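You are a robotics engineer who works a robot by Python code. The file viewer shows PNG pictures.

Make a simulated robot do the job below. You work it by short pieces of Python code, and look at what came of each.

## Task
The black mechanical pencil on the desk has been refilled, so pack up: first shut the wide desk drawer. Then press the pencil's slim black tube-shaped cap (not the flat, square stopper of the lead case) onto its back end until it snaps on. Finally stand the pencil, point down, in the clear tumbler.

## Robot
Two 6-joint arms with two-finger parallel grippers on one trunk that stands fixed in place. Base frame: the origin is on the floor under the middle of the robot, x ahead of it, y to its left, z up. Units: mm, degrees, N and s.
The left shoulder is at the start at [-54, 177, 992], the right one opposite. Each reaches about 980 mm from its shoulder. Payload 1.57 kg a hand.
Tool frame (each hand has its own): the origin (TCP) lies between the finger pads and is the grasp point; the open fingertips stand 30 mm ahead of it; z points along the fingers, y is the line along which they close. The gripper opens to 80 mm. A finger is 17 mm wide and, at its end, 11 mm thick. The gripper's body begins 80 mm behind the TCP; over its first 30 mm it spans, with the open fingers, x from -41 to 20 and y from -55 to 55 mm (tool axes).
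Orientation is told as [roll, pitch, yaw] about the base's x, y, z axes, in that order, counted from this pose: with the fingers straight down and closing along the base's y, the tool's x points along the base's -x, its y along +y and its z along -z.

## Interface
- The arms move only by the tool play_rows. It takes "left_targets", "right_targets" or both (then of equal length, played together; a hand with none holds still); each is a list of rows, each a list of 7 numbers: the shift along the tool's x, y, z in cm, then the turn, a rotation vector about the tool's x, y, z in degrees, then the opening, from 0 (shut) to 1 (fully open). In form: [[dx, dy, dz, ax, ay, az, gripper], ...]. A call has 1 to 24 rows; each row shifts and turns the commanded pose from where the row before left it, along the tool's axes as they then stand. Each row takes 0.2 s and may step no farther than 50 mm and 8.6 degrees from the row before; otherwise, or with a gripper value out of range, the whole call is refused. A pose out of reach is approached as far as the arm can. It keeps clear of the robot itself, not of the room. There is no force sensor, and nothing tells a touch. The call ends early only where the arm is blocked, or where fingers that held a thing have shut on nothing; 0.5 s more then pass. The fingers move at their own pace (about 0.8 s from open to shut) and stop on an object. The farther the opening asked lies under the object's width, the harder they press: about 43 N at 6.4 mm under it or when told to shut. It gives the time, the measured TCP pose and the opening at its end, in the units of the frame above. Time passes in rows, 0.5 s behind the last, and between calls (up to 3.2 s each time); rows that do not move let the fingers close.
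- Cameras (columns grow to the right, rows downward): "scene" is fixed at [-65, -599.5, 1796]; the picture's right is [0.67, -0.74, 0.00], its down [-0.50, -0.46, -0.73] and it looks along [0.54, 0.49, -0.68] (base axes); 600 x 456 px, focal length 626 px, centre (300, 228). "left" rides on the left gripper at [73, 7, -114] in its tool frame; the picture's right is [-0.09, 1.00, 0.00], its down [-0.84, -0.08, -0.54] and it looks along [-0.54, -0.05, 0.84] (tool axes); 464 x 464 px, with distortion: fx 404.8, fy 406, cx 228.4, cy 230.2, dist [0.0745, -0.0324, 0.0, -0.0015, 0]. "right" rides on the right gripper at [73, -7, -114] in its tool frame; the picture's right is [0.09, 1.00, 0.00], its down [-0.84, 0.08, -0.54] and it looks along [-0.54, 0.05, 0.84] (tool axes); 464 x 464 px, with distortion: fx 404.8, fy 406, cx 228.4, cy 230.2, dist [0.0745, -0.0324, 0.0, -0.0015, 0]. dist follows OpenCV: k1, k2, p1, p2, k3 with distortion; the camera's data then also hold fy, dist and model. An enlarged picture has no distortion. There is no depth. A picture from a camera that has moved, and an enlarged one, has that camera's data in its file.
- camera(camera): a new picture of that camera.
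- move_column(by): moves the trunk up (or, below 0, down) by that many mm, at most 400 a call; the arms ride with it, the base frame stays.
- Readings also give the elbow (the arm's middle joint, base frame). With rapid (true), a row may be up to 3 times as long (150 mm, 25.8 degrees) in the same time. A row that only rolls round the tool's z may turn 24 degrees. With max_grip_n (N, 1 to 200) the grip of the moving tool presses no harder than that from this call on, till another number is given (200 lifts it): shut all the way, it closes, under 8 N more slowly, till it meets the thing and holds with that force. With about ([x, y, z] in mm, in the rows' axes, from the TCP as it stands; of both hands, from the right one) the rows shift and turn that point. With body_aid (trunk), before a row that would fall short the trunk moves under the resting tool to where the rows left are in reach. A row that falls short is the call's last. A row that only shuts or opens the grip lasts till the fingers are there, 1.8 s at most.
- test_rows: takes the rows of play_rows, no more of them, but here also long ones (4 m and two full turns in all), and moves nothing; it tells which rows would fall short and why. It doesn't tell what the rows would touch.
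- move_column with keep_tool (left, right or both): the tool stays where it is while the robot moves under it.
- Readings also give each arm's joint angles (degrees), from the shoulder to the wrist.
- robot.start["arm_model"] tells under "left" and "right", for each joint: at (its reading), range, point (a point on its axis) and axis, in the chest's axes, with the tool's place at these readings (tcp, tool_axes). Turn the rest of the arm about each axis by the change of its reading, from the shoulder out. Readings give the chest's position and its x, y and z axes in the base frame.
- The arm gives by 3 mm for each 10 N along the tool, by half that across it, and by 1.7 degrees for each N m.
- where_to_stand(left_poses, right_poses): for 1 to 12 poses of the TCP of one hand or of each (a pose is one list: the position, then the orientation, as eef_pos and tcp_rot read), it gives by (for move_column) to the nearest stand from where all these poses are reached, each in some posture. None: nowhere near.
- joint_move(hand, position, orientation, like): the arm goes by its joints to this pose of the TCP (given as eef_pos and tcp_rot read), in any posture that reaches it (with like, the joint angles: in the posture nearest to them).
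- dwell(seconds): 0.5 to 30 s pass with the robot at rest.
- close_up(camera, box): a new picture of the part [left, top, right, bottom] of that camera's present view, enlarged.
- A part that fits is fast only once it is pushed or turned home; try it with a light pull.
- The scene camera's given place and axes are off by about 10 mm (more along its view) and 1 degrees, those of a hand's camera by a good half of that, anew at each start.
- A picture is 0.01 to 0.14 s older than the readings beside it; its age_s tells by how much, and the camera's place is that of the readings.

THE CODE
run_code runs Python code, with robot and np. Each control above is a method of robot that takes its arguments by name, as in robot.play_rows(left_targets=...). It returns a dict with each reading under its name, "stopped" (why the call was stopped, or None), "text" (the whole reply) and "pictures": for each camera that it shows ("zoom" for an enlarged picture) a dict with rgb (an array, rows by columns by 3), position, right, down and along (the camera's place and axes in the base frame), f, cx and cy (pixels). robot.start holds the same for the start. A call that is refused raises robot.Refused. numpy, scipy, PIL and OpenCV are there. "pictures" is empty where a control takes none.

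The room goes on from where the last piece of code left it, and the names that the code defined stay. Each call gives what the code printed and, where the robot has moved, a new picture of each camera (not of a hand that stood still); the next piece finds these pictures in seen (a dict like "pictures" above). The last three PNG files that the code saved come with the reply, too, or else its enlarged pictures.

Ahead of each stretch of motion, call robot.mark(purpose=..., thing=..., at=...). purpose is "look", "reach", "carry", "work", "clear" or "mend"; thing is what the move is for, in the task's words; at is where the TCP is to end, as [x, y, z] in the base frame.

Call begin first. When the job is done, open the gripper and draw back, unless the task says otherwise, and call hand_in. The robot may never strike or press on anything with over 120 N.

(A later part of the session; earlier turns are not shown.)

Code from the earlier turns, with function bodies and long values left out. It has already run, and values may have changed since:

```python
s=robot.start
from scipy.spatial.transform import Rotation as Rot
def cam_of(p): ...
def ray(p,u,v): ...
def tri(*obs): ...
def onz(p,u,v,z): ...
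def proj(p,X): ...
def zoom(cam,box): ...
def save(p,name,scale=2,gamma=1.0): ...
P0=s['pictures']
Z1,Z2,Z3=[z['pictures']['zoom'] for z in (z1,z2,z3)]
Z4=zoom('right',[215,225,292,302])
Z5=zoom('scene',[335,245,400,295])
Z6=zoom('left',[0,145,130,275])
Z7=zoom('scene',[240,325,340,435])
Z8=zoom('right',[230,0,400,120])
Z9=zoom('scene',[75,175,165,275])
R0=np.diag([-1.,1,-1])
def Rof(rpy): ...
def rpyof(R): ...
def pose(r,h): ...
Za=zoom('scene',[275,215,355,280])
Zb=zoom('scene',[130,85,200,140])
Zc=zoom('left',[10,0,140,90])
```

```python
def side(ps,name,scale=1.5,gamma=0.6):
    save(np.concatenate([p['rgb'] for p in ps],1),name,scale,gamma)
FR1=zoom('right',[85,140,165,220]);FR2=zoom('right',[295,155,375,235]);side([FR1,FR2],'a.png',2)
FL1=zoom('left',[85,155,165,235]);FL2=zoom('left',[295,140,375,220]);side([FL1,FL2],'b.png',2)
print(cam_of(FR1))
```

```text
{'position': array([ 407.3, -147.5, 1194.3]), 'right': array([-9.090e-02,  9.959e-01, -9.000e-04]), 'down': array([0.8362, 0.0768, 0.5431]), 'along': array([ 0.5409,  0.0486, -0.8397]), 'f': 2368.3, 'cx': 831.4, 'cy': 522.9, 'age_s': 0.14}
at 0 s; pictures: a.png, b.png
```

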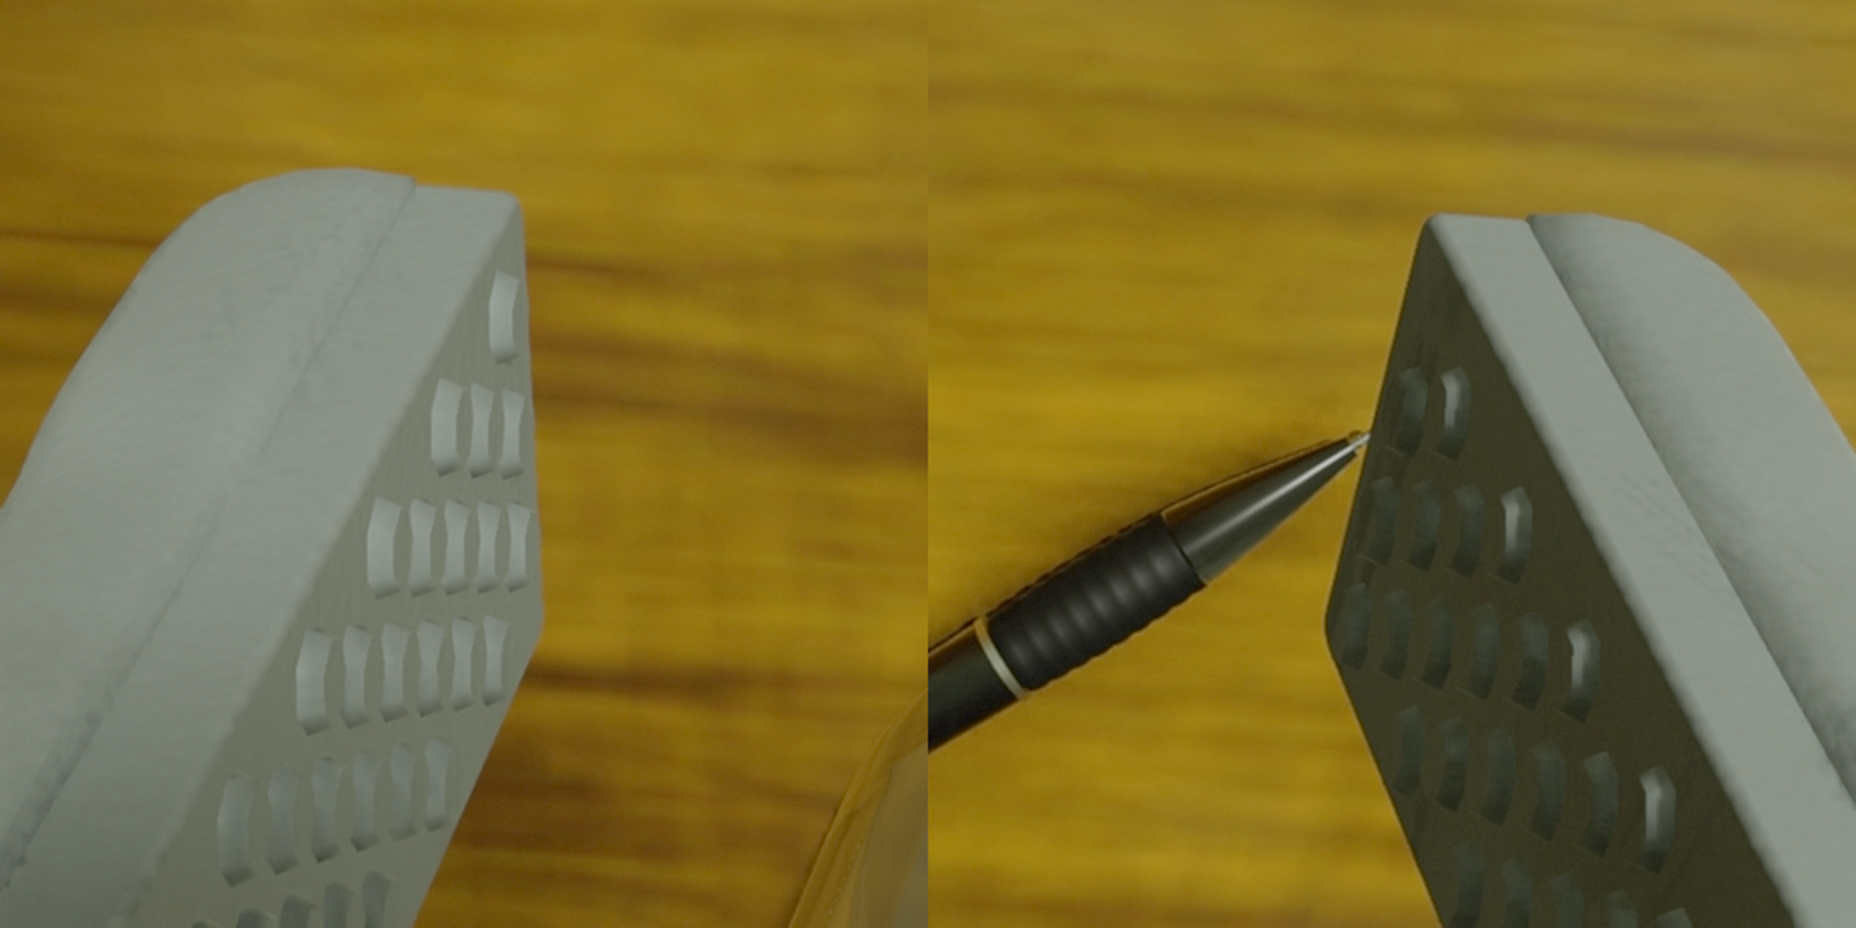

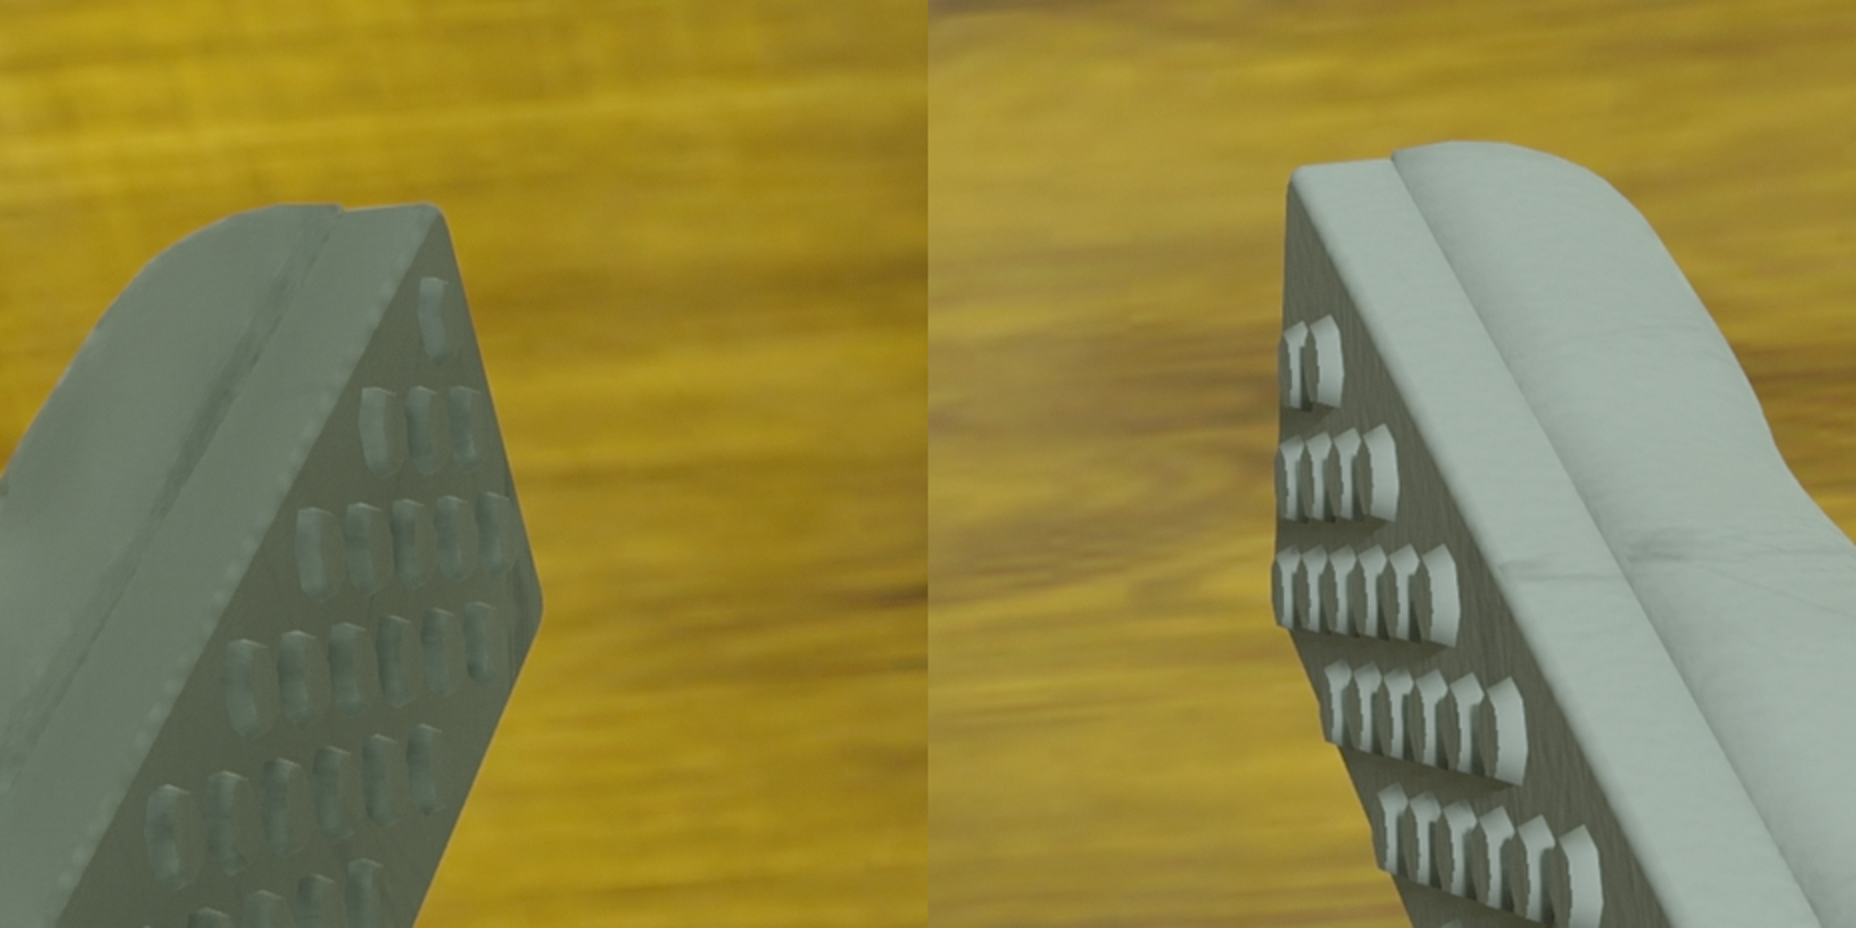

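```python
from scipy.optimize import least_squares
D={c:np.zeros(6) for c in('scene','left','right')}
def fix(p,c,d=None):
    d=D[c] if d is None else d
    M=np.array([p['right'],p['down'],p['along']],float).T
    U,_,Vt=np.linalg.svd(M);M=U@Vt
    q=dict(p);q['position']=np.array(p['position'])+M@d[:3]
    M2=M@Rot.from_rotvec(d[3:],degrees=True).as_matrix()
    q['right'],q['down'],q['along']=M2.T
    return q
OBS={}  # name -> list of (cam,pic,u,v,sigma_px)
def add(n,c,p,u,v,sg=1.5,sc=2): OBS.setdefault(n,[]).append((c,cam_of(p),u/sc,v/sc,sg))
FO=[] # (cam,pic,hand pose,sx,sy,u,v,sigma,gap)
def addf(c,p,hp,sx,sy,u,v,sg=2,sc=2,gap=80): FO.append((c,cam_of(p),hp,sx,sy,u/sc,v/sc,sg,gap))
L0,Rr0=pose(s,'left'),pose(s,'right')
addf('right',FR1,Rr0,1,-1,521,194);addf('right',FR1,Rr0,-1,-1,544,630);addf('right',FR2,Rr0,1,1,1428-928,213);addf('right',FR2,Rr0,-1,1,1323-928,630)
addf('left',FL1,L0,1,-1,440,202);addf('left',FL1,L0,-1,-1,545,610);addf('left',FL2,L0,1,1,1290-928,167);addf('left',FL2,L0,-1,1,1274-928,597,6)
addf('scene',Za,Rr0,1,1,241,441);addf('scene',Za,Rr0,-1,1,333,371);addf('scene',Za,Rr0,1,-1,760,785)
addf('scene',Zb,L0,1,1,354,492);addf('scene',Zb,L0,-1,1,463,435);addf('scene',Zb,L0,1,-1,802,766)
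add('cone','right',FR2,1352-928,446);add('cone','left',Z6,220,84);add('cone','scene',Z2,71*2,256*2)
add('ring','right',FR2,1002-928,657,3);add('ring','left',Z6,113,243,2);add('ring','scene',Z2,159*2,256*2,2)
add('captop','right',Z4,349,765);add('captop','left',Z6,33,803);add('captop','scene',Z5,858,297)
add('capbot','right',Z4,345,676);add('capbot','left',Z6,66,762);add('capbot','scene',Z5,849,383)
add('pin','right',Z8,795,336);add('pin','left',Zc,484,232);add('pin','scene',Z7,266,143)
add('ruler','right',Z8,903,460);add('ruler','left',Zc,787,354);add('ruler','scene',Z7,234,44)
add('stop1','right',Z4,808,476);add('stop1','left',Z6,206,607);add('stop1','scene',Z5,358,330)
FP=np.array([0,7.7,40.5,30.])
PTS={}
def bundle(verbose=True):
    global FP
    names=[n for n in OBS if len(OBS[n])>1]
    cs=['scene','left','right']
    X0=[tri(*[(fix(p,c),u,v) for c,p,u,v,_ in OBS[n]])[0] for n in names]
    x0=np.concatenate([D[c] for c in cs]+[FP]+X0)
    def res(x):
        d={c:x[6*i:6*i+6] for i,c in enumerate(cs)};fp=x[18:22];r=[]
        r+=list(d['scene']/[7,7,12,.7,.7,.7]);r+=list(d['left']/[3.5,3.5,5,.4,.4,.4]);r+=list(d['right']/[3.5,3.5,5,.4,.4,.4])
        r+=list((fp-[0,7.9,40.5,30])/[.3,.6,.5,.5])
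        for c,p,(hp,hR),sx,sy,u,v,sg,gap in FO:
            r+=list((proj(fix(p,c,d[c]),hp+hR@[fp[0]+sx*fp[1],sy*(fp[2]-40+gap/2),fp[3]])-[u,v])/sg)
        for i,n in enumerate(names):
            for c,p,u,v,sg in OBS[n]:
                r+=list((proj(fix(p,c,d[c]),x[22+3*i:25+3*i])-[u,v])/sg)
        return np.array(r)
    o=least_squares(res,x0,loss='soft_l1',f_scale=2)
    cov=np.linalg.inv(o.jac.T@o.jac);sd=np.sqrt(np.diag(cov))
    for i,c in enumerate(cs):
        D[c]=o.x[6*i:6*i+6]
        if verbose: print(c,D[c].round(2),sd[6*i:6*i+6].round(2))
    FP=o.x[18:22]
    for i,n in enumerate(names):
        PTS[n]=o.x[22+3*i:25+3*i]
        if verbose and not n.startswith('_'): print(n,PTS[n].round(1),sd[22+3*i:25+3*i].round(1),[round(float(np.linalg.norm(proj(fix(p,c),PTS[n])-[u,v])),1) for c,p,u,v,_ in OBS[n]])
    print('fp',FP.round(2),'rms',np.sqrt(np.mean(o.fun**2)).round(2),'max',abs(o.fun).max().round(2))
bundle()
zd=PTS['capbot'][2]
def onx(p,u,v,x):
    o,d=ray(p,u,v);return (o+d*(x-o[0])/d[0])
print('desk edge R',onz(fix(Z8,'right'),10/2,556/2,zd),onz(fix(Z8,'right'),900/2,630/2,zd))
print('desk edge L',onz(fix(Zc,'left'),10/2,575/2,zd),onz(fix(P0['left'],'left'),450/2,103/2,zd))
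print('desk edge S',onz(fix(Z7,'scene'),1190/2,393/2,zd),onz(fix(Z9,'scene'),580/2,165/2,zd))
for z in (745,740,735,730):
  print(z,'front outer',onz(fix(Z7,'scene'),483/2,465/2,z).round(),onz(fix(Z9,'scene'),277/2,466/2,z).round(),'inner',onz(fix(Z7,'scene'),531/2,420/2,z).round(),onz(fix(Z9,'scene'),330/2,433/2,z).round(),'R inner',onz(fix(Z8,'right'),900/2,42/2,z).round())
```

```text
scene [ 7.46  0.26  0.1  -0.89  0.16 -0.17] [4.3  4.37 3.74 0.23 0.23 0.11]
left [ 2.24  2.47 -5.4  -0.16 -0.49  0.14] [0.57 0.73 0.98 0.22 0.18 0.1 ]
right [-1.44  1.21 -2.34 -0.22 -0.48  0.2 ] [0.7  0.75 0.97 0.23 0.23 0.08]
cone [624.7 -10.  766. ] [1.8 1.1 2.7] [0.5, 0.1, 1.1]
ring [652.9 -41.1 766.2] [2.  1.2 2.9] [1.7, 1.9, 1.0]
captop [771.8 -99.6 778.1] [2.6 1.3 3. ] [0.5, 0.9, 0.2]
capbot [772.1 -99.8 762.6] [2.6 1.4 3.2] [0.3, 0.1, 0.2]
pin [494.1  47.9 621.5] [2.  1.2 3.7] [1.1, 0.6, 0.8]
ruler [525.1  94.1 593.4] [2.2 1.3 4.2] [0.5, 0.2, 0.5]
stop1 [734.1 -52.4 768. ] [2.4 1.2 3. ] [0.8, 1.0, 0.6]
fp [2.000e-02 8.160e+00 4.052e+01 3.010e+01] rms 0.41 max 1.27
desk edge R [ 523.57874754 -138.17902388  762.5966825 ] [522.97598017  34.86156041 762.5966825 ]
desk edge L [523.96783093   5.04817391 762.5966825 ] [523.96930544 253.24354844 762.5966825 ]
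desk edge S [ 522.89431492 -239.32974592  762.5966825 ] [523.2187316  542.15897346 762.5966825 ]
745 front outer [ 406. -124.  745.] [405. 519. 745.] inner [ 423. -124.  745.] [422. 520. 745.] R inner [426.  11. 745.]
740 front outer [ 408. -121.  740.] [407. 525. 740.] inner [ 425. -121.  740.] [424. 525. 740.] R inner [426.  13. 740.]
735 front outer [ 411. -119.  735.] [410. 530. 735.] inner [ 427. -119.  735.] [427. 531. 735.] R inner [426.  14. 735.]
730 front outer [ 413. -117.  730.] [412. 535. 730.] inner [ 429. -117.  730.] [429. 536. 730.] R inner [427.  16. 730.]
at 0 s; pictures: none, as the robot has not moved
```

```python
def ony(p,u,v,y):
    o,d=ray(p,u,v);return (o+d*(y-o[1])/d[1])
np.set_printoptions(suppress=True,precision=2)
S7,S9=fix(Z7,'scene'),fix(Z9,'scene')
print('drawer bottom',onx(S7,502/2,850/2,410.5))
print('door edge',ony(S7,825/2,178/2,-122),ony(S7,806/2,900/2,-122))
print('door edge from R',onx(fix(Z8,'right'),77/2,530/2,523),onx(fix(Z8,'right'),38/2,163/2,523))
print('desk top lower edge',onx(S7,825/2,170/2,522),onx(S9,583/2,210/2,522),onx(S9,572/2,168/2,522))
print('side panel',ony(S9,608/2,235/2,538),ony(S9,650/2,400/2,538))
T1=zoom('right',[125,185,235,295]);T2=zoom('scene',[350,260,430,330]);save(T1,'a.png',2,.6);save(T2,'b.png',2,.6)
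Zp=zoom('scene',[300,258,380,305]);save(Zp,'c.png',2,.5)
R4=fix(Z4,'right')
for n,(u,v) in dict(stub_end=(311,288),barrel_end=(338,276),clip_end=(645,25)).items(): print(n,onz(R4,u/2,v/2,768))
```

```text
drawer bottom [ 410.5  -120.47  556.44]
door edge [ 529.7  -122.    728.87] [ 533.97 -122.    361.18]
door edge from R [ 523.   -124.84  741.63] [ 523.   -125.94  166.1 ]
desk top lower edge [ 522.   -128.21  746.01] [522.   544.75 745.34] [522.   544.78 760.75]
side panel [523.99 538.   738.78] [523.84 538.   675.87]
stub_end [ 713.57 -109.66  768.  ]
barrel_end [ 711.73 -106.92  768.  ]
clip_end [676.95 -78.37 768.  ]
at 0 s; pictures: a.png, b.png, c.png
```

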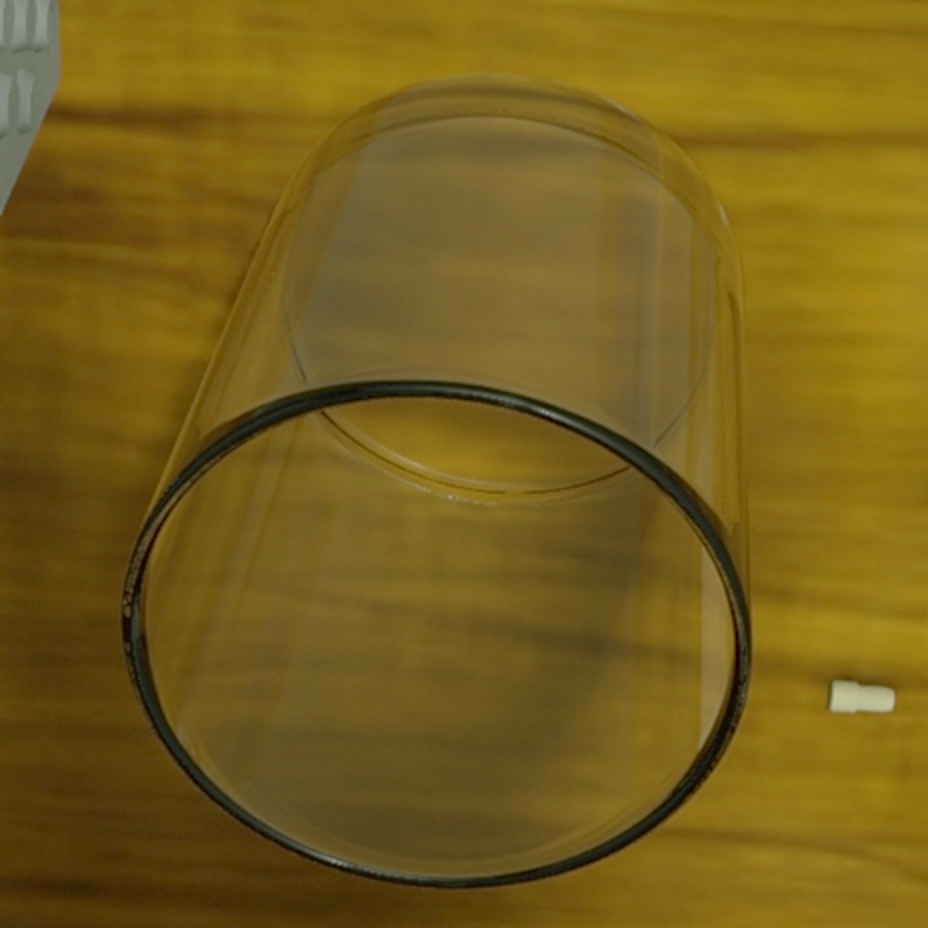

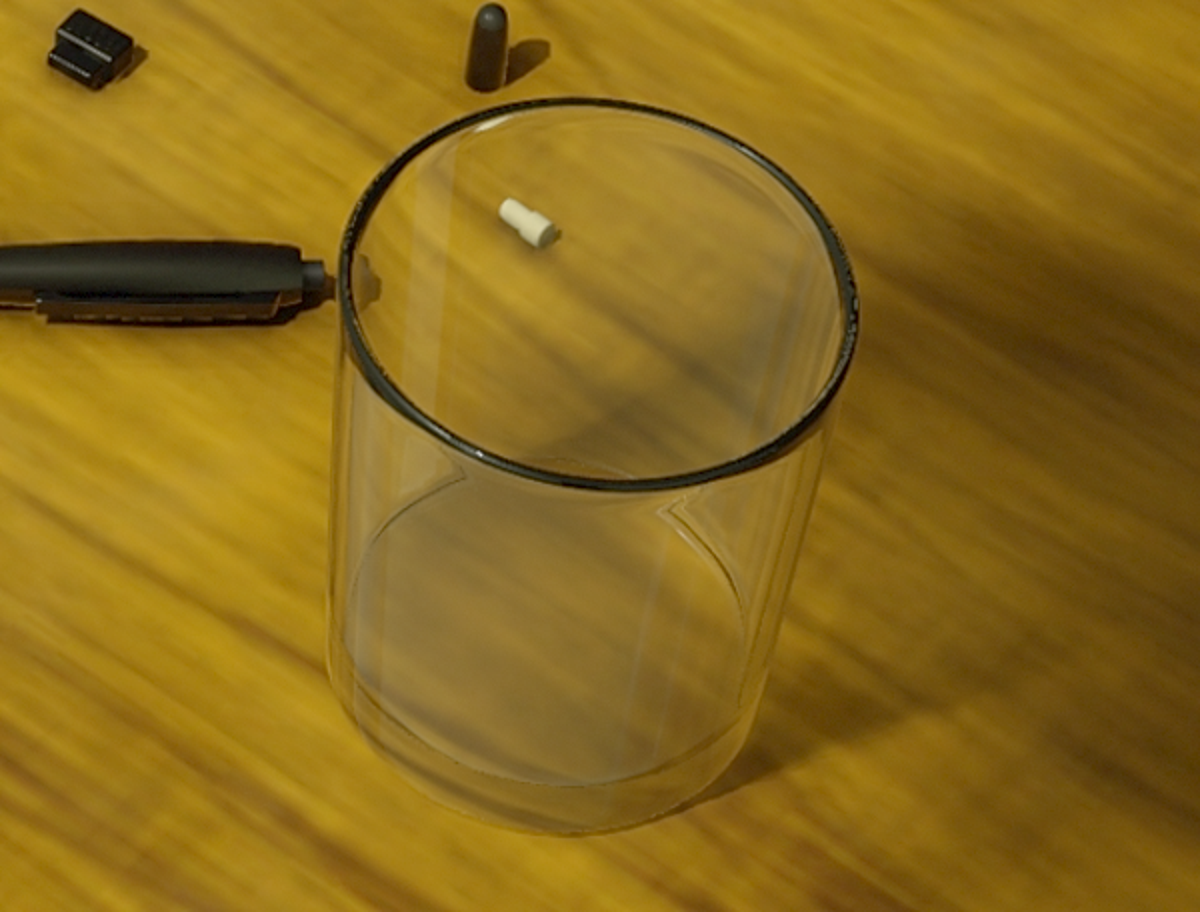

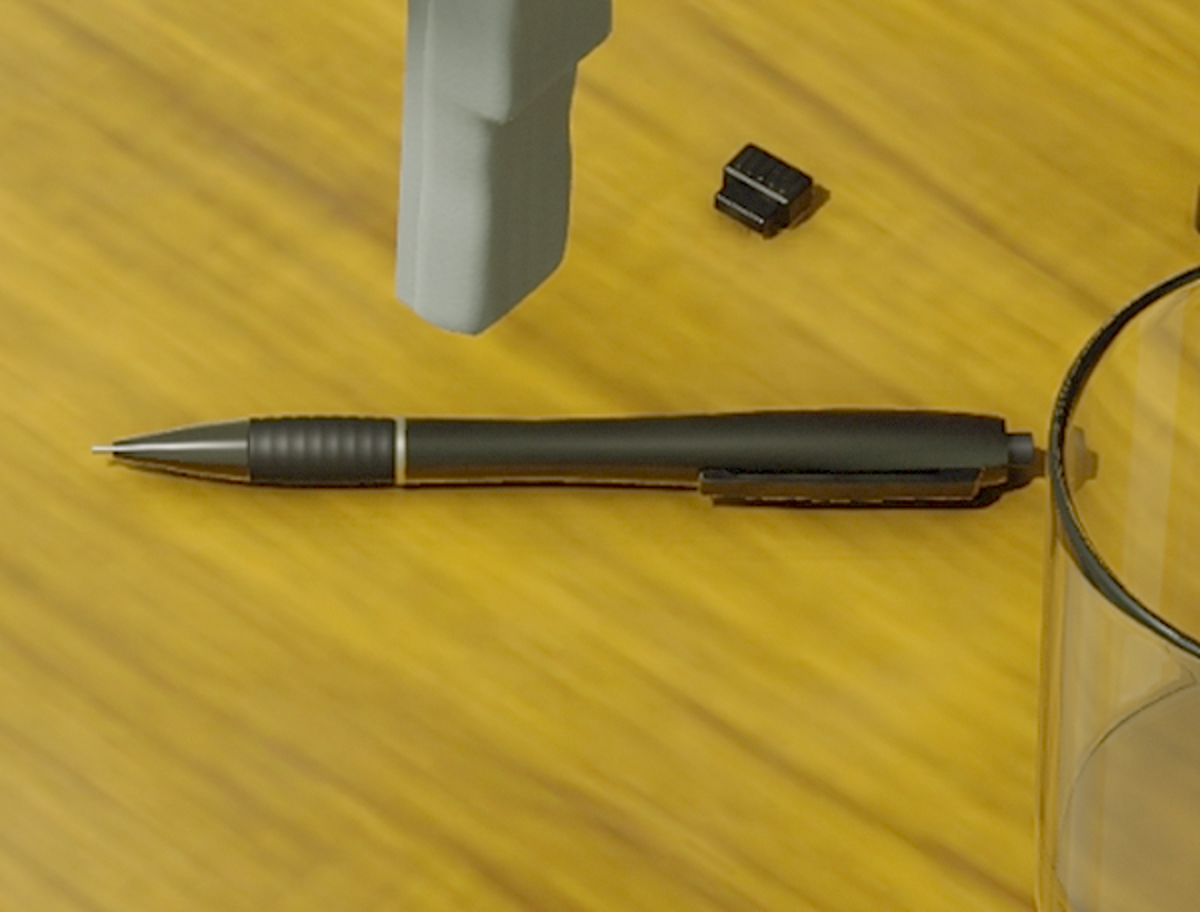

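```python
rimR=[(420,389),(131,620),(742,650),(440,882),(215,450),(680,490),(200,782),(680,795)]
rimS=[(590,103),(346,275),(852,310),(615,485),(420,147),(770,165),(420,420),(790,440)]
def rimres(x):
    r=[]
    for p,c,L in((T1,'right',rimR),(T2,'scene',rimS)):
        for u,v in L: r.append(np.linalg.norm(onz(fix(p,c),u/2,v/2,x[2])[:2]-x[:2])-x[3])
    for p,c,L in((T1,'right',[(490,72),(350,115),(650,130),(720,210),(300,175)]),(T2,'scene',[(570,837),(340,700),(420,790),(730,765)])):
        for u,v in L: r.append(np.linalg.norm(onz(fix(p,c),u/2,v/2,zd+1)[:2]-x[:2])-x[4])
    return r
o=least_squares(rimres,[670,-200,860,37,35]);print(o.x,np.round(o.fun,1))
def wts(**k):
    r=robot.where_to_stand(**k);print(r['text'])
wts(left_poses=[[375,205,725,0,-35,0],[505,205,725,0,-35,0]])
wts(left_poses=[[674,-65,793,0,0,131.7]])
wts(right_poses=[[772,-100,797,0,0,0]])
wts(right_poses=[[772,-100,797,0,0,0],[772,-100,860,0,0,0],[680,-200,1050,0,0,0]],left_poses=[[375,205,725,0,-35,0],[505,205,725,0,-35,0],[674,-65,793,0,0,131.7]])
print(Rof([0,-35,0]))
```

```text
[ 675.76 -183.69  852.71   38.94   34.48] [ 0.  -0.6 -0.3  0.3 -0.   0.9  0.2 -0.4  0.3 -0.2 -0.5 -0.5 -0.1  0.3
  0.5  0.2  0.1 -0.2 -0.7 -0.  -0.9  1.3 -0.1  0.   0.6]
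by: -100.0
by: None
by: None
by: None
[[-0.82  0.    0.57]
 [ 0.    1.    0.  ]
 [-0.57  0.   -0.82]]
at 0 s; pictures: scene
```

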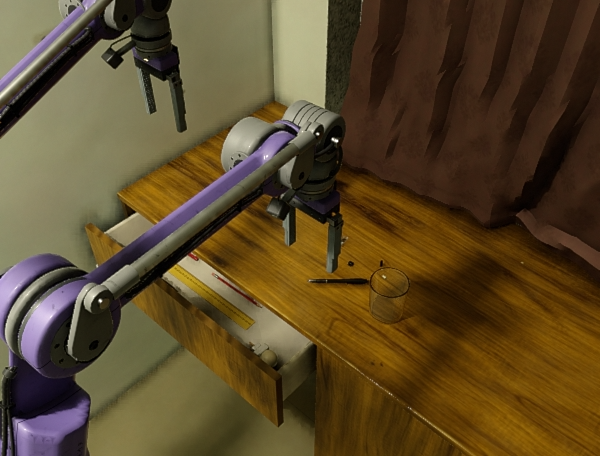

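```python
def wts(**k): return robot.where_to_stand(**k)['by']
for pit in(-10,-15,-20,-25,-30,-35,-40,-45,-55,-65):
    print(pit,'cap R',wts(right_poses=[list(np.array([772,-100,772])-25*Rof([0,pit,0])[:,2])+[0,pit,0]]),
      'pencil R',wts(right_poses=[list(np.array([674,-65,768])-25*Rof([0,pit,9])[:,2])+[0,pit,9]]),
      'pencil L',wts(left_poses=[list(np.array([674,-65,768])-25*Rof([0,pit,-18])[:,2])+[0,pit,-18]]),
      'pencil L48',wts(left_poses=[list(np.array([674,-65,768])-25*Rof([0,pit,-48])[:,2])+[0,pit,-48]]),
      'tumb R',wts(right_poses=[list(np.array([676,-184,1020])-25*Rof([0,pit,0])[:,2])+[0,pit,0]]),
      'drawer L',wts(left_poses=[list(np.array([x,205,715])-30*Rof([0,pit,0])[:,2])+[0,pit,0] for x in(390,527)]))
```

```text
-10 cap R None pencil R 0.0 pencil L None pencil L48 None tumb R None drawer L 0.0
-15 cap R None pencil R 0.0 pencil L 0.0 pencil L48 0.0 tumb R 0.0 drawer L 0.0
-20 cap R None pencil R 0.0 pencil L 0.0 pencil L48 0.0 tumb R 0.0 drawer L 0.0
-25 cap R None pencil R 0.0 pencil L 0.0 pencil L48 0.0 tumb R 0.0 drawer L 0.0
-30 cap R 0.0 pencil R 0.0 pencil L 0.0 pencil L48 0.0 tumb R 0.0 drawer L -100.0
-35 cap R 0.0 pencil R 0.0 pencil L 0.0 pencil L48 0.0 tumb R 0.0 drawer L -100.0
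-40 cap R 0.0 pencil R 0.0 pencil L 0.0 pencil L48 0.0 tumb R 0.0 drawer L -100.0
-45 cap R 0.0 pencil R 0.0 pencil L 0.0 pencil L48 0.0 tumb R 0.0 drawer L -100.0
-55 cap R 0.0 pencil R 0.0 pencil L 0.0 pencil L48 0.0 tumb R 0.0 drawer L -200.0
-65 cap R 0.0 pencil R 0.0 pencil L 0.0 pencil L48 0.0 tumb R 0.0 drawer L -200.0
at 0 s; pictures: scene
```

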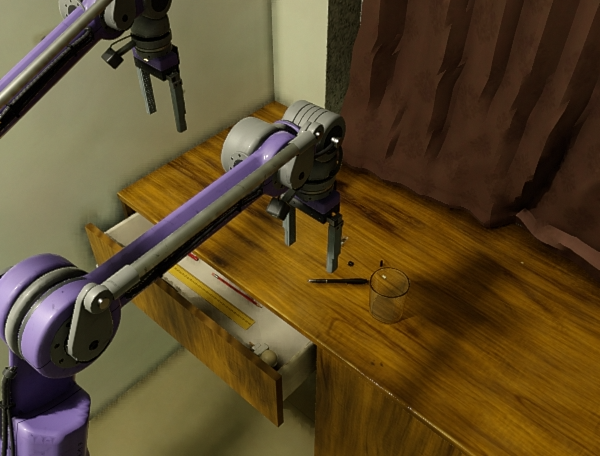

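```python
from scipy.spatial.transform import Slerp
from scipy.special import comb
CMD={h:list(pose(s,h))+[1.0] for h in('left','right')}
LAST=s
def ease(t,a=0.25):
    v=1/(1-a)
    return v*t*t/(2*a) if t<a else (1-v*(1-t)**2/(2*a) if t>1-a else v*(t-a/2))
def path(h,p1,R1=None,g1=None,n=10,ctrl=(),start=None,rspan=(0,1),gspan=(0,1),Rmid=None):
    p0,Ra,g0=start if start is not None else CMD[h]
    R1=Ra if R1 is None else R1; g1=g0 if g1 is None else g1
    C=np.array([p0,*ctrl,p1],float);k=len(C)-1
    Rs=[Ra,R1] if Rmid is None else [Ra,Rmid,R1]
    sl=Slerp(np.linspace(0,1,len(Rs)),Rot.from_matrix(Rs));out=[]
    for i in range(1,n+1):
        t=ease(i/n)
        p=sum(comb(k,j)*t**j*(1-t)**(k-j)*C[j] for j in range(k+1))
        tr=ease(float(np.clip((i/n-rspan[0])/(rspan[1]-rspan[0]),0,1)))
        tg=float(np.clip((i/n-gspan[0])/(gspan[1]-gspan[0]),0,1))
        out.append([p,sl(min(1,tr)).as_matrix(),g0+(g1-g0)*tg])
    return out
def rows(h,P):
    p0,Ra,_=CMD[h];o=[]
    for p,R,g in P:
        o.append([*map(float,Ra.T@(p-p0)/10),*map(float,Rot.from_matrix(Ra.T@R).as_rotvec(degrees=True)),float(np.clip(g,0,1))]);p0,Ra=p,R
    return o
def args(L,R):
    k={}
    if L: k['left_targets']=rows('left',L)
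    if R: k['right_targets']=rows('right',R)
    return k
def test(L=None,R=None):
    k=args(L,R)
    for a,v in k.items():
        v=np.array(v);print(a,len(v),'max step',np.linalg.norm(v[:,:3],axis=1).max()*10,np.linalg.norm(v[:,3:6],axis=1).max())
    print(robot.test_rows(**k)['text'])
def go(L=None,R=None):
    global LAST
    r=robot.play_rows(**args(L,R));LAST=r
    for h,P in(('left',L),('right',R)):
        if P: CMD[h]=list(P[-1])
        p,Rm=pose(r,h)
        print(h,p,r[h+'_tcp_rot'],'gap',r[h+'_finger_gap'],'err',(p-CMD[h][0]).round(1),Rot.from_matrix(Rm@CMD[h][1].T).as_rotvec(degrees=True).round(2),'j',r[h+'_joint angles'])
    print('stopped',r['stopped'],'t',r['time_s'],'chest',r['chest position'])
    if r['stopped']: print(r['text'])
    return r
Rd=Rof([0,-25,0])
Pa=path('left',[374,205,741],Rd,0,n=14,ctrl=[[365,215,960]],gspan=(0.1,0.7))
Pb=path('left',[506,205,741],n=9,start=Pa[-1])
print(np.array([p+R@[-8.5,0,30] for p,R,g in Pa+Pb]).round())
test(Pa+Pb)
```

```text
[[ 519.  258. 1109.]
 [ 508.  254. 1094.]
 [ 491.  248. 1069.]
 [ 469.  242. 1034.]
 [ 450.  235.  998.]
 [ 433.  229.  961.]
 [ 419.  223.  924.]
 [ 409.  219.  886.]
 [ 401.  214.  847.]
 [ 396.  211.  808.]
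 [ 393.  208.  769.]
 [ 393.  206.  741.]
 [ 394.  205.  723.]
 [ 394.  205.  717.]
 [ 399.  205.  717.]
 [ 412.  205.  717.]
 [ 431.  205.  717.]
 [ 451.  205.  717.]
 [ 470.  205.  717.]
 [ 490.  205.  717.]
 [ 509.  205.  717.]
 [ 522.  205.  717.]
 [ 526.  205.  717.]]
left_targets 23 max step 42.64492285782644 2.3809711253345363
every row is in reach
at 0 s; pictures: scene
```

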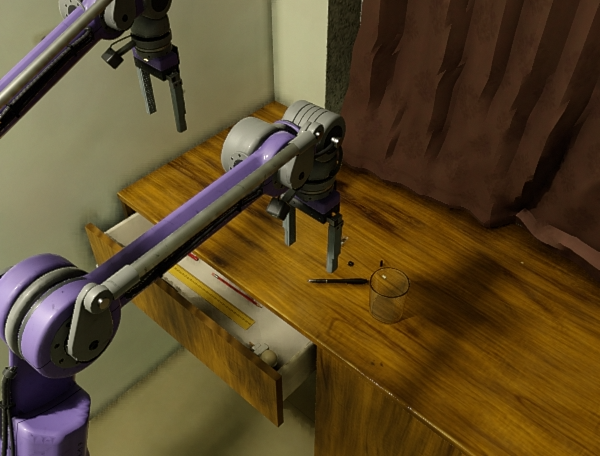

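```python
robot.mark(purpose='reach',thing='wide desk drawer',at=[374,205,741])
r=go(Pa)
```

```text
left [373.5 204.5 738.8] [0.1, -25.1, 0.1] gap 0.0 err [-0.5 -0.5 -2.2] [ 0.09 -0.1   0.14] j [4.7, 28.5, 0.0, 165.8, 3.0, 56.9, -5.6]
right [ 480.2 -141.7 1080.8] [0.1, -0.1, 0.1] gap 80.0 err [0.  0.1 0. ] [0. 0. 0.] j [-4.1, 12.2, 0.0, 81.7, -0.6, 81.8, 4.2]
stopped None t 3.2 chest [-83.6, 0.4, 997.3]
at 3 s; pictures: scene, left
```

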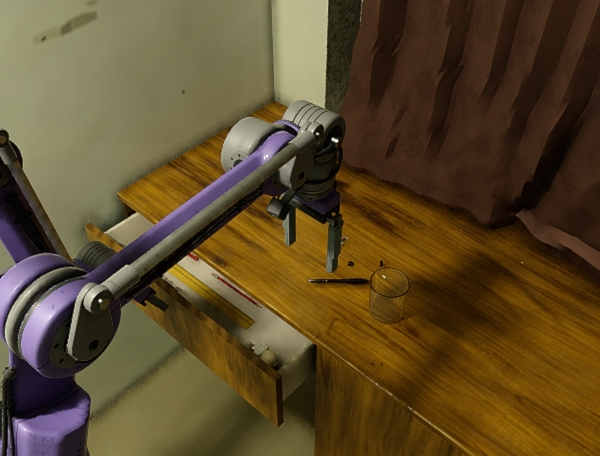

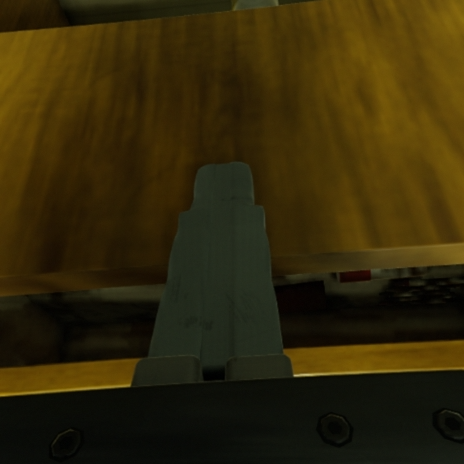

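```python
Pd=robot.camera(camera='left')['pictures']['left'];Lf=fix(Pd,'left')
save(Pd,'a.png',2,.6)
print(Lf['position'])
for X in([410.5,260,737],[427,260,737],[410.5,260,556.5],[522,300,745.5],[522,300,762]): print(X,proj(Lf,X)*2)
```

```text
[256.73 213.9  816.36]
[410.5, 260, 737] [730.64 509.1 ]
[427, 260, 737] [716.44 544.11]
[410.5, 260, 556.5] [612.77  14.9 ]
[522, 300, 745.5] [799.68 694.05]
[522, 300, 762] [814.87 749.6 ]
at 3 s; pictures: a.png
```

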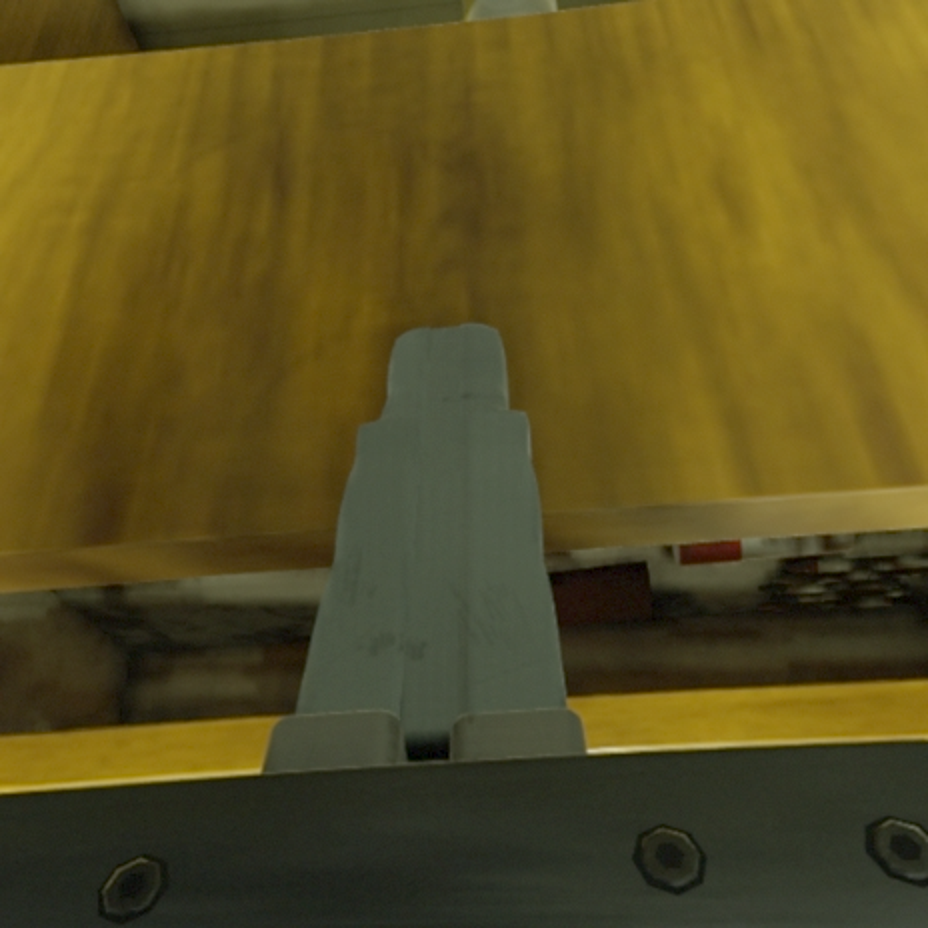

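```python
robot.mark(purpose='work',thing='wide desk drawer',at=[506,205,741])
Pb=path('left',[506,205,741],n=12,ctrl=[[470,205,741]])
r=go(Pb)
Pd2=robot.camera(camera='left')['pictures']['left'];Lf=fix(Pd2,'left');save(Pd2,'a.png',2,.6)
for X in([524,260,735],[524,260,555],[522,300,743.5],[522,300,760]): print(X,proj(Lf,X)*2)
save(zoom('scene',[270,315,370,425]),'b.png',2,.6);save(zoom('scene',[95,175,165,245]),'c.png',2,.6)
```

```text
left [505.5 206.7 742.9] [0.1, -24.7, 0.0] gap 0.0 err [-0.5  1.7  1.9] [0.09 0.3  0.04] j [3.5, 34.9, 0.0, 146.7, 2.2, 57.2, -4.1]
right [ 480.1 -141.7 1080.9] [0.1, -0.1, 0.1] gap 80.0 err [-0.1  0.1  0.1] [0. 0. 0.] j [-4.1, 12.2, 0.0, 81.7, -0.6, 81.8, 4.2]
stopped None t 5.8 chest [-83.7, 0.5, 997.2]
[524, 260, 735] [736.79 443.87]
[524, 260, 555] [610.69 -47.08]
[522, 300, 743.5] [979.16 458.58]
[522, 300, 760] [1017.45  541.2 ]
at 6 s; pictures: scene, left, a.png, b.png, c.png
```

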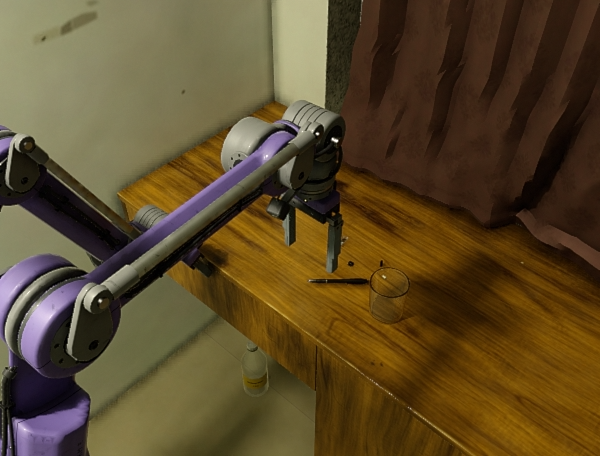

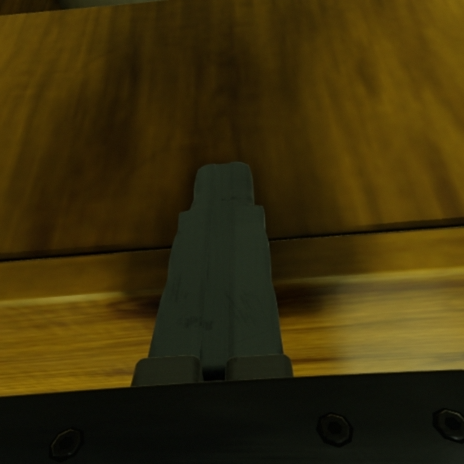

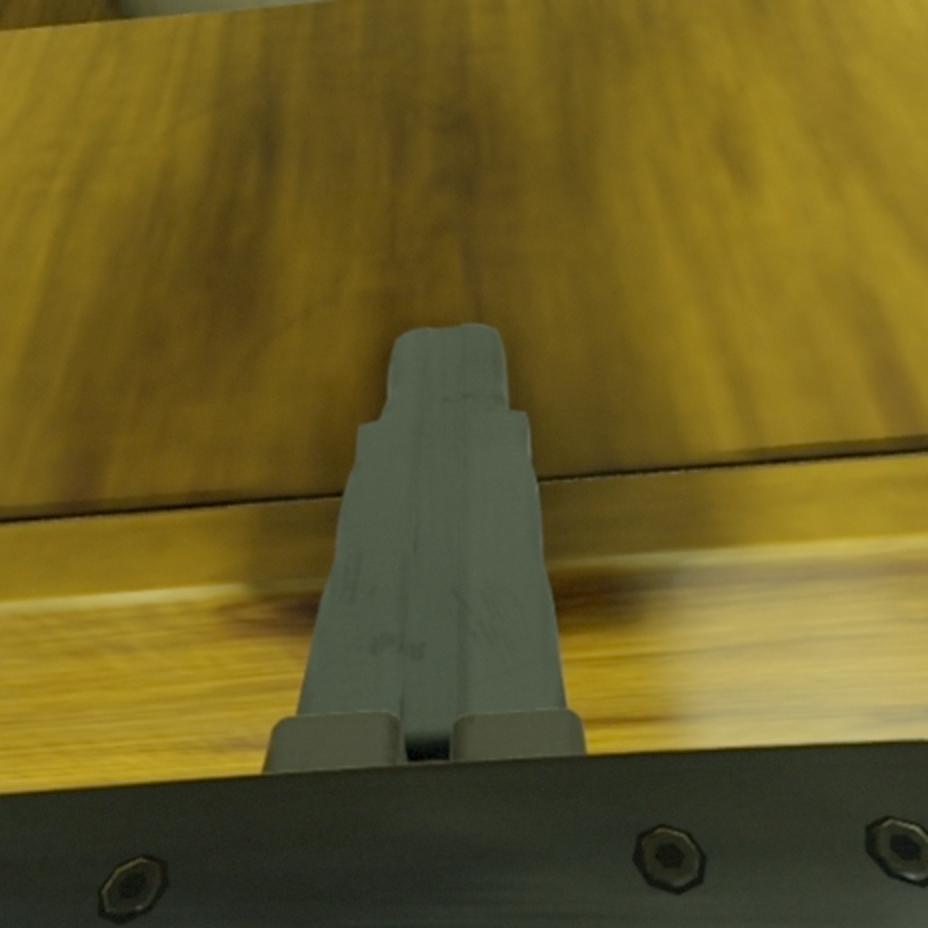

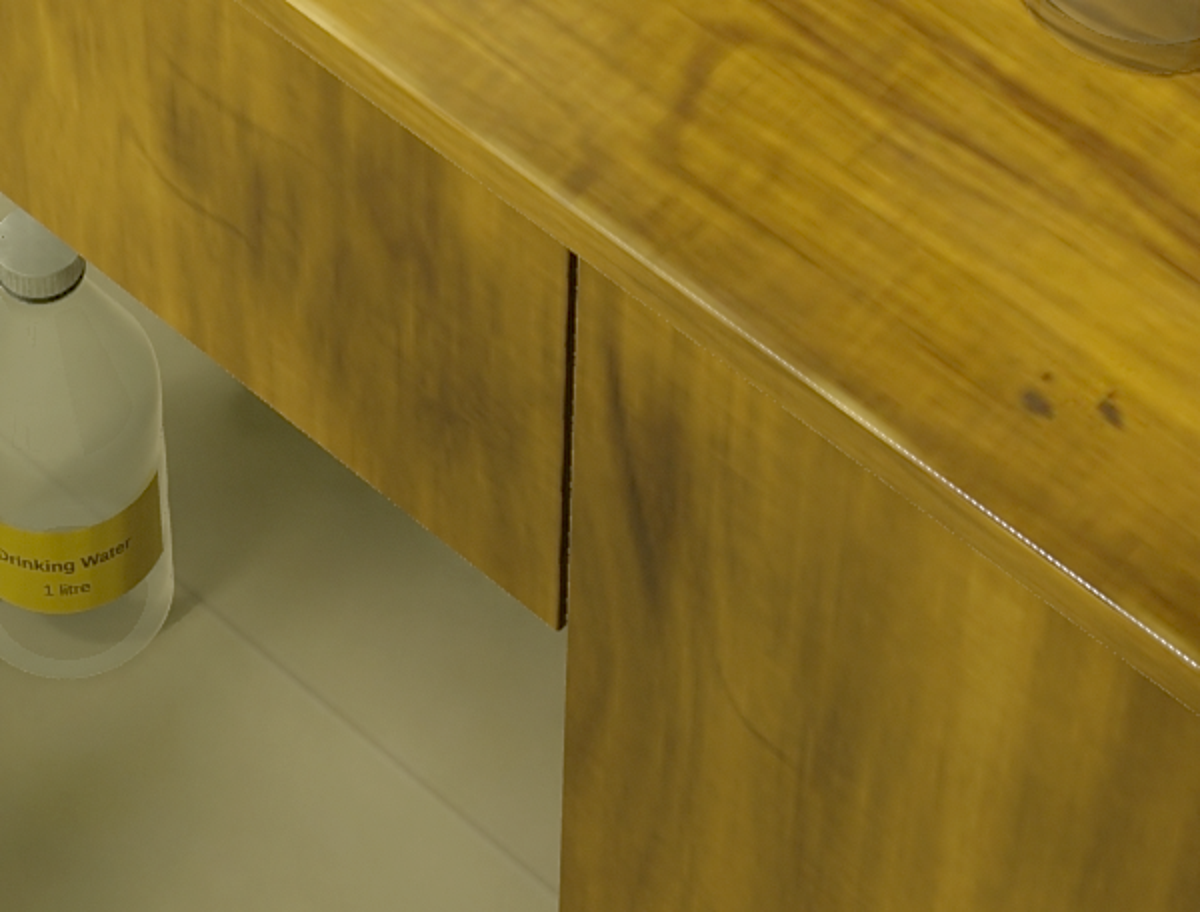

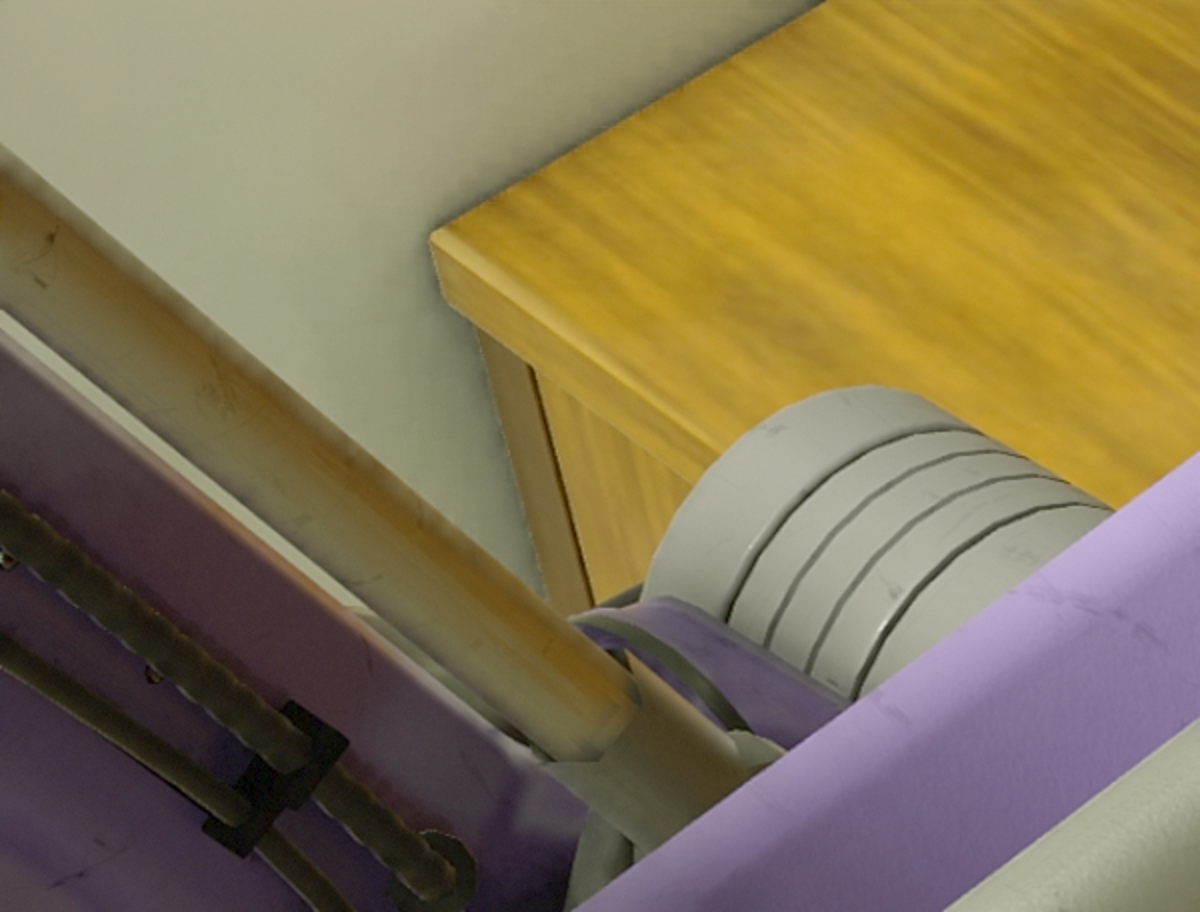

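```python
def Rhand(head,tilt,flip=False):
    R=Rof([0,-tilt,head])
    return R@np.diag([-1.,-1,1]) if flip else R
stub=np.array([713.6,-109.7,766]);u=np.array([.665,-.746,0])
Rp=Rhand(-48.3,15,True)
tipc=stub-58*u;tipc[2]=765
Gp=tipc-30*Rp[:,2];Gpre=Gp-45*Rp[:,2];print(Gp,Gpre,rpyof(Rp))
Pa=path('left',Gpre,Rp,0.4,n=22,ctrl=[[460,205,790],[500,170,900]],rspan=(0.05,1),gspan=(0.4,0.9))
print(np.array([np.r_[p+R@[0,0,30],p+R@[73,7,-114]] for p,R,g in Pa]).round())
test(Pa+path('left',Gp,n=2,start=Pa[-1]))
Ra=Rhand(-65,105,True);Ga=np.array([650,120,955])-30*Ra[:,2]
test([Pa[7],Pa[14],Pa[-1],[Gp,Rp,.4]]+path('left',Ga,Ra,n=16,start=[Gp,Rp,0],ctrl=[Gp+[-10,10,130]],rspan=(.12,1)))
Rc=Rhand(-20,38);Gc=np.array([778,-102,770])-30*Rc[:,2]
Rb=Rhand(25,38);Gb=np.array([656,123,1030])-30*Rb[:,2]
test(None,[[Gc-50*Rc[:,2],Rc,.4],[Gc,Rc,.4],[Gc+[0,0,40],Rc,0],[Gb,Rb,0],[np.array([682,-184,1020])-30*Rhand(0,38)[:,2],Rhand(0,38),0],[np.array([682,-184,910])-30*Rhand(0,38)[:,2],Rhand(0,38),0]])
print(robot.camera(camera='left')['text'])
```

```text
[669.86 -60.63 793.98] [662.12 -51.94 837.44] [  0.   15.  131.7]
[[518. 205. 715. 391. 212. 814.]
 [516. 205. 717. 389. 211. 817.]
 [512. 205. 721. 386. 208. 822.]
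 [508. 204. 728. 383. 201. 830.]
 [504. 203. 736. 380. 192. 840.]
 [500. 200. 747. 381. 180. 854.]
 [499. 196. 759. 385. 165. 870.]
 [499. 190. 770. 393. 149. 886.]
 [502. 182. 782. 405. 133. 901.]
 [506. 172. 792. 420. 116. 917.]
 [514. 160. 802. 438.  99. 931.]
 [523. 145. 811. 459.  81. 945.]
 [535. 127. 818. 483.  62. 956.]
 [549. 106. 823. 509.  42. 966.]
 [566.  82. 826. 538.  21. 973.]
 [586.  55. 827. 569.  -1. 977.]
 [607.  26. 825. 602. -25. 978.]
 [627.  -2. 821. 631. -46. 976.]
 [644. -25. 816. 654. -63. 973.]
 [657. -43. 812. 671. -76. 970.]
 [665. -54. 809. 681. -84. 967.]
 [667. -58. 808. 684. -87. 966.]]
left_targets 24 max step 36.3567424060628 8.598428193936492
every row is in reach
left_targets 20 max step 171.40821102819797 60.18899735755526
every row is in reach
right_targets 6 max step 357.56720142987206 45.0
every row is in reach
taken
at 6 s; pictures: scene
```

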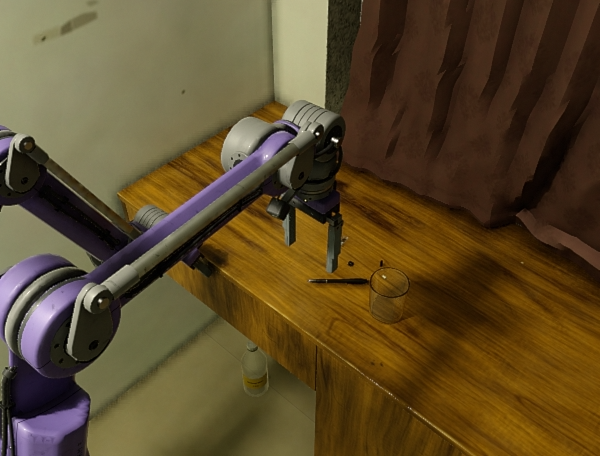

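```python
Pa=path('left',Gpre,Rp,0.4,n=23,ctrl=[[445,205,780],[505,170,900]],rspan=(0.05,1),gspan=(0.4,0.9))
robot.mark(purpose='reach',thing='black mechanical pencil',at=Gpre.round().tolist())
r=go(Pa)
Pl1=robot.camera(camera='left')['pictures']['left'];save(Pl1,'a.png',2,.6);print(cam_of(Pl1),cam_of(r['pictures']['left']) if r['pictures'] else None)
```

```text
left [662.6 -51.6 837.5] [0.0, 15.0, 131.7] gap 33.1 err [0.5 0.3 0.1] [ 0. -0. -0.] j [-15.6, 53.7, 0.0, 99.1, 6.4, 69.6, 145.3]
right [ 480.2 -141.8 1080.8] [0.1, -0.1, 0.1] gap 80.0 err [0. 0. 0.] [0. 0. 0.] j [-4.1, 12.2, 0.0, 81.7, -0.6, 81.8, 4.2]
stopped None t 11.1 chest [-83.6, 0.4, 997.2]
{'position': array([684.2, -85.3, 966. ]), 'right': array([-0.8 , -0.59, -0.02]), 'down': array([-0.57,  0.76,  0.31]), 'along': array([-0.17,  0.26, -0.95]), 'f': 404.8, 'cx': 228.4, 'cy': 230.2, 'fy': 406.0, 'dist': array([ 0.07, -0.03,  0.  , -0.  ,  0.  ]), 'model': 'radial', 'age_s': 0.133} None
at 11 s; pictures: scene, left, a.png
```

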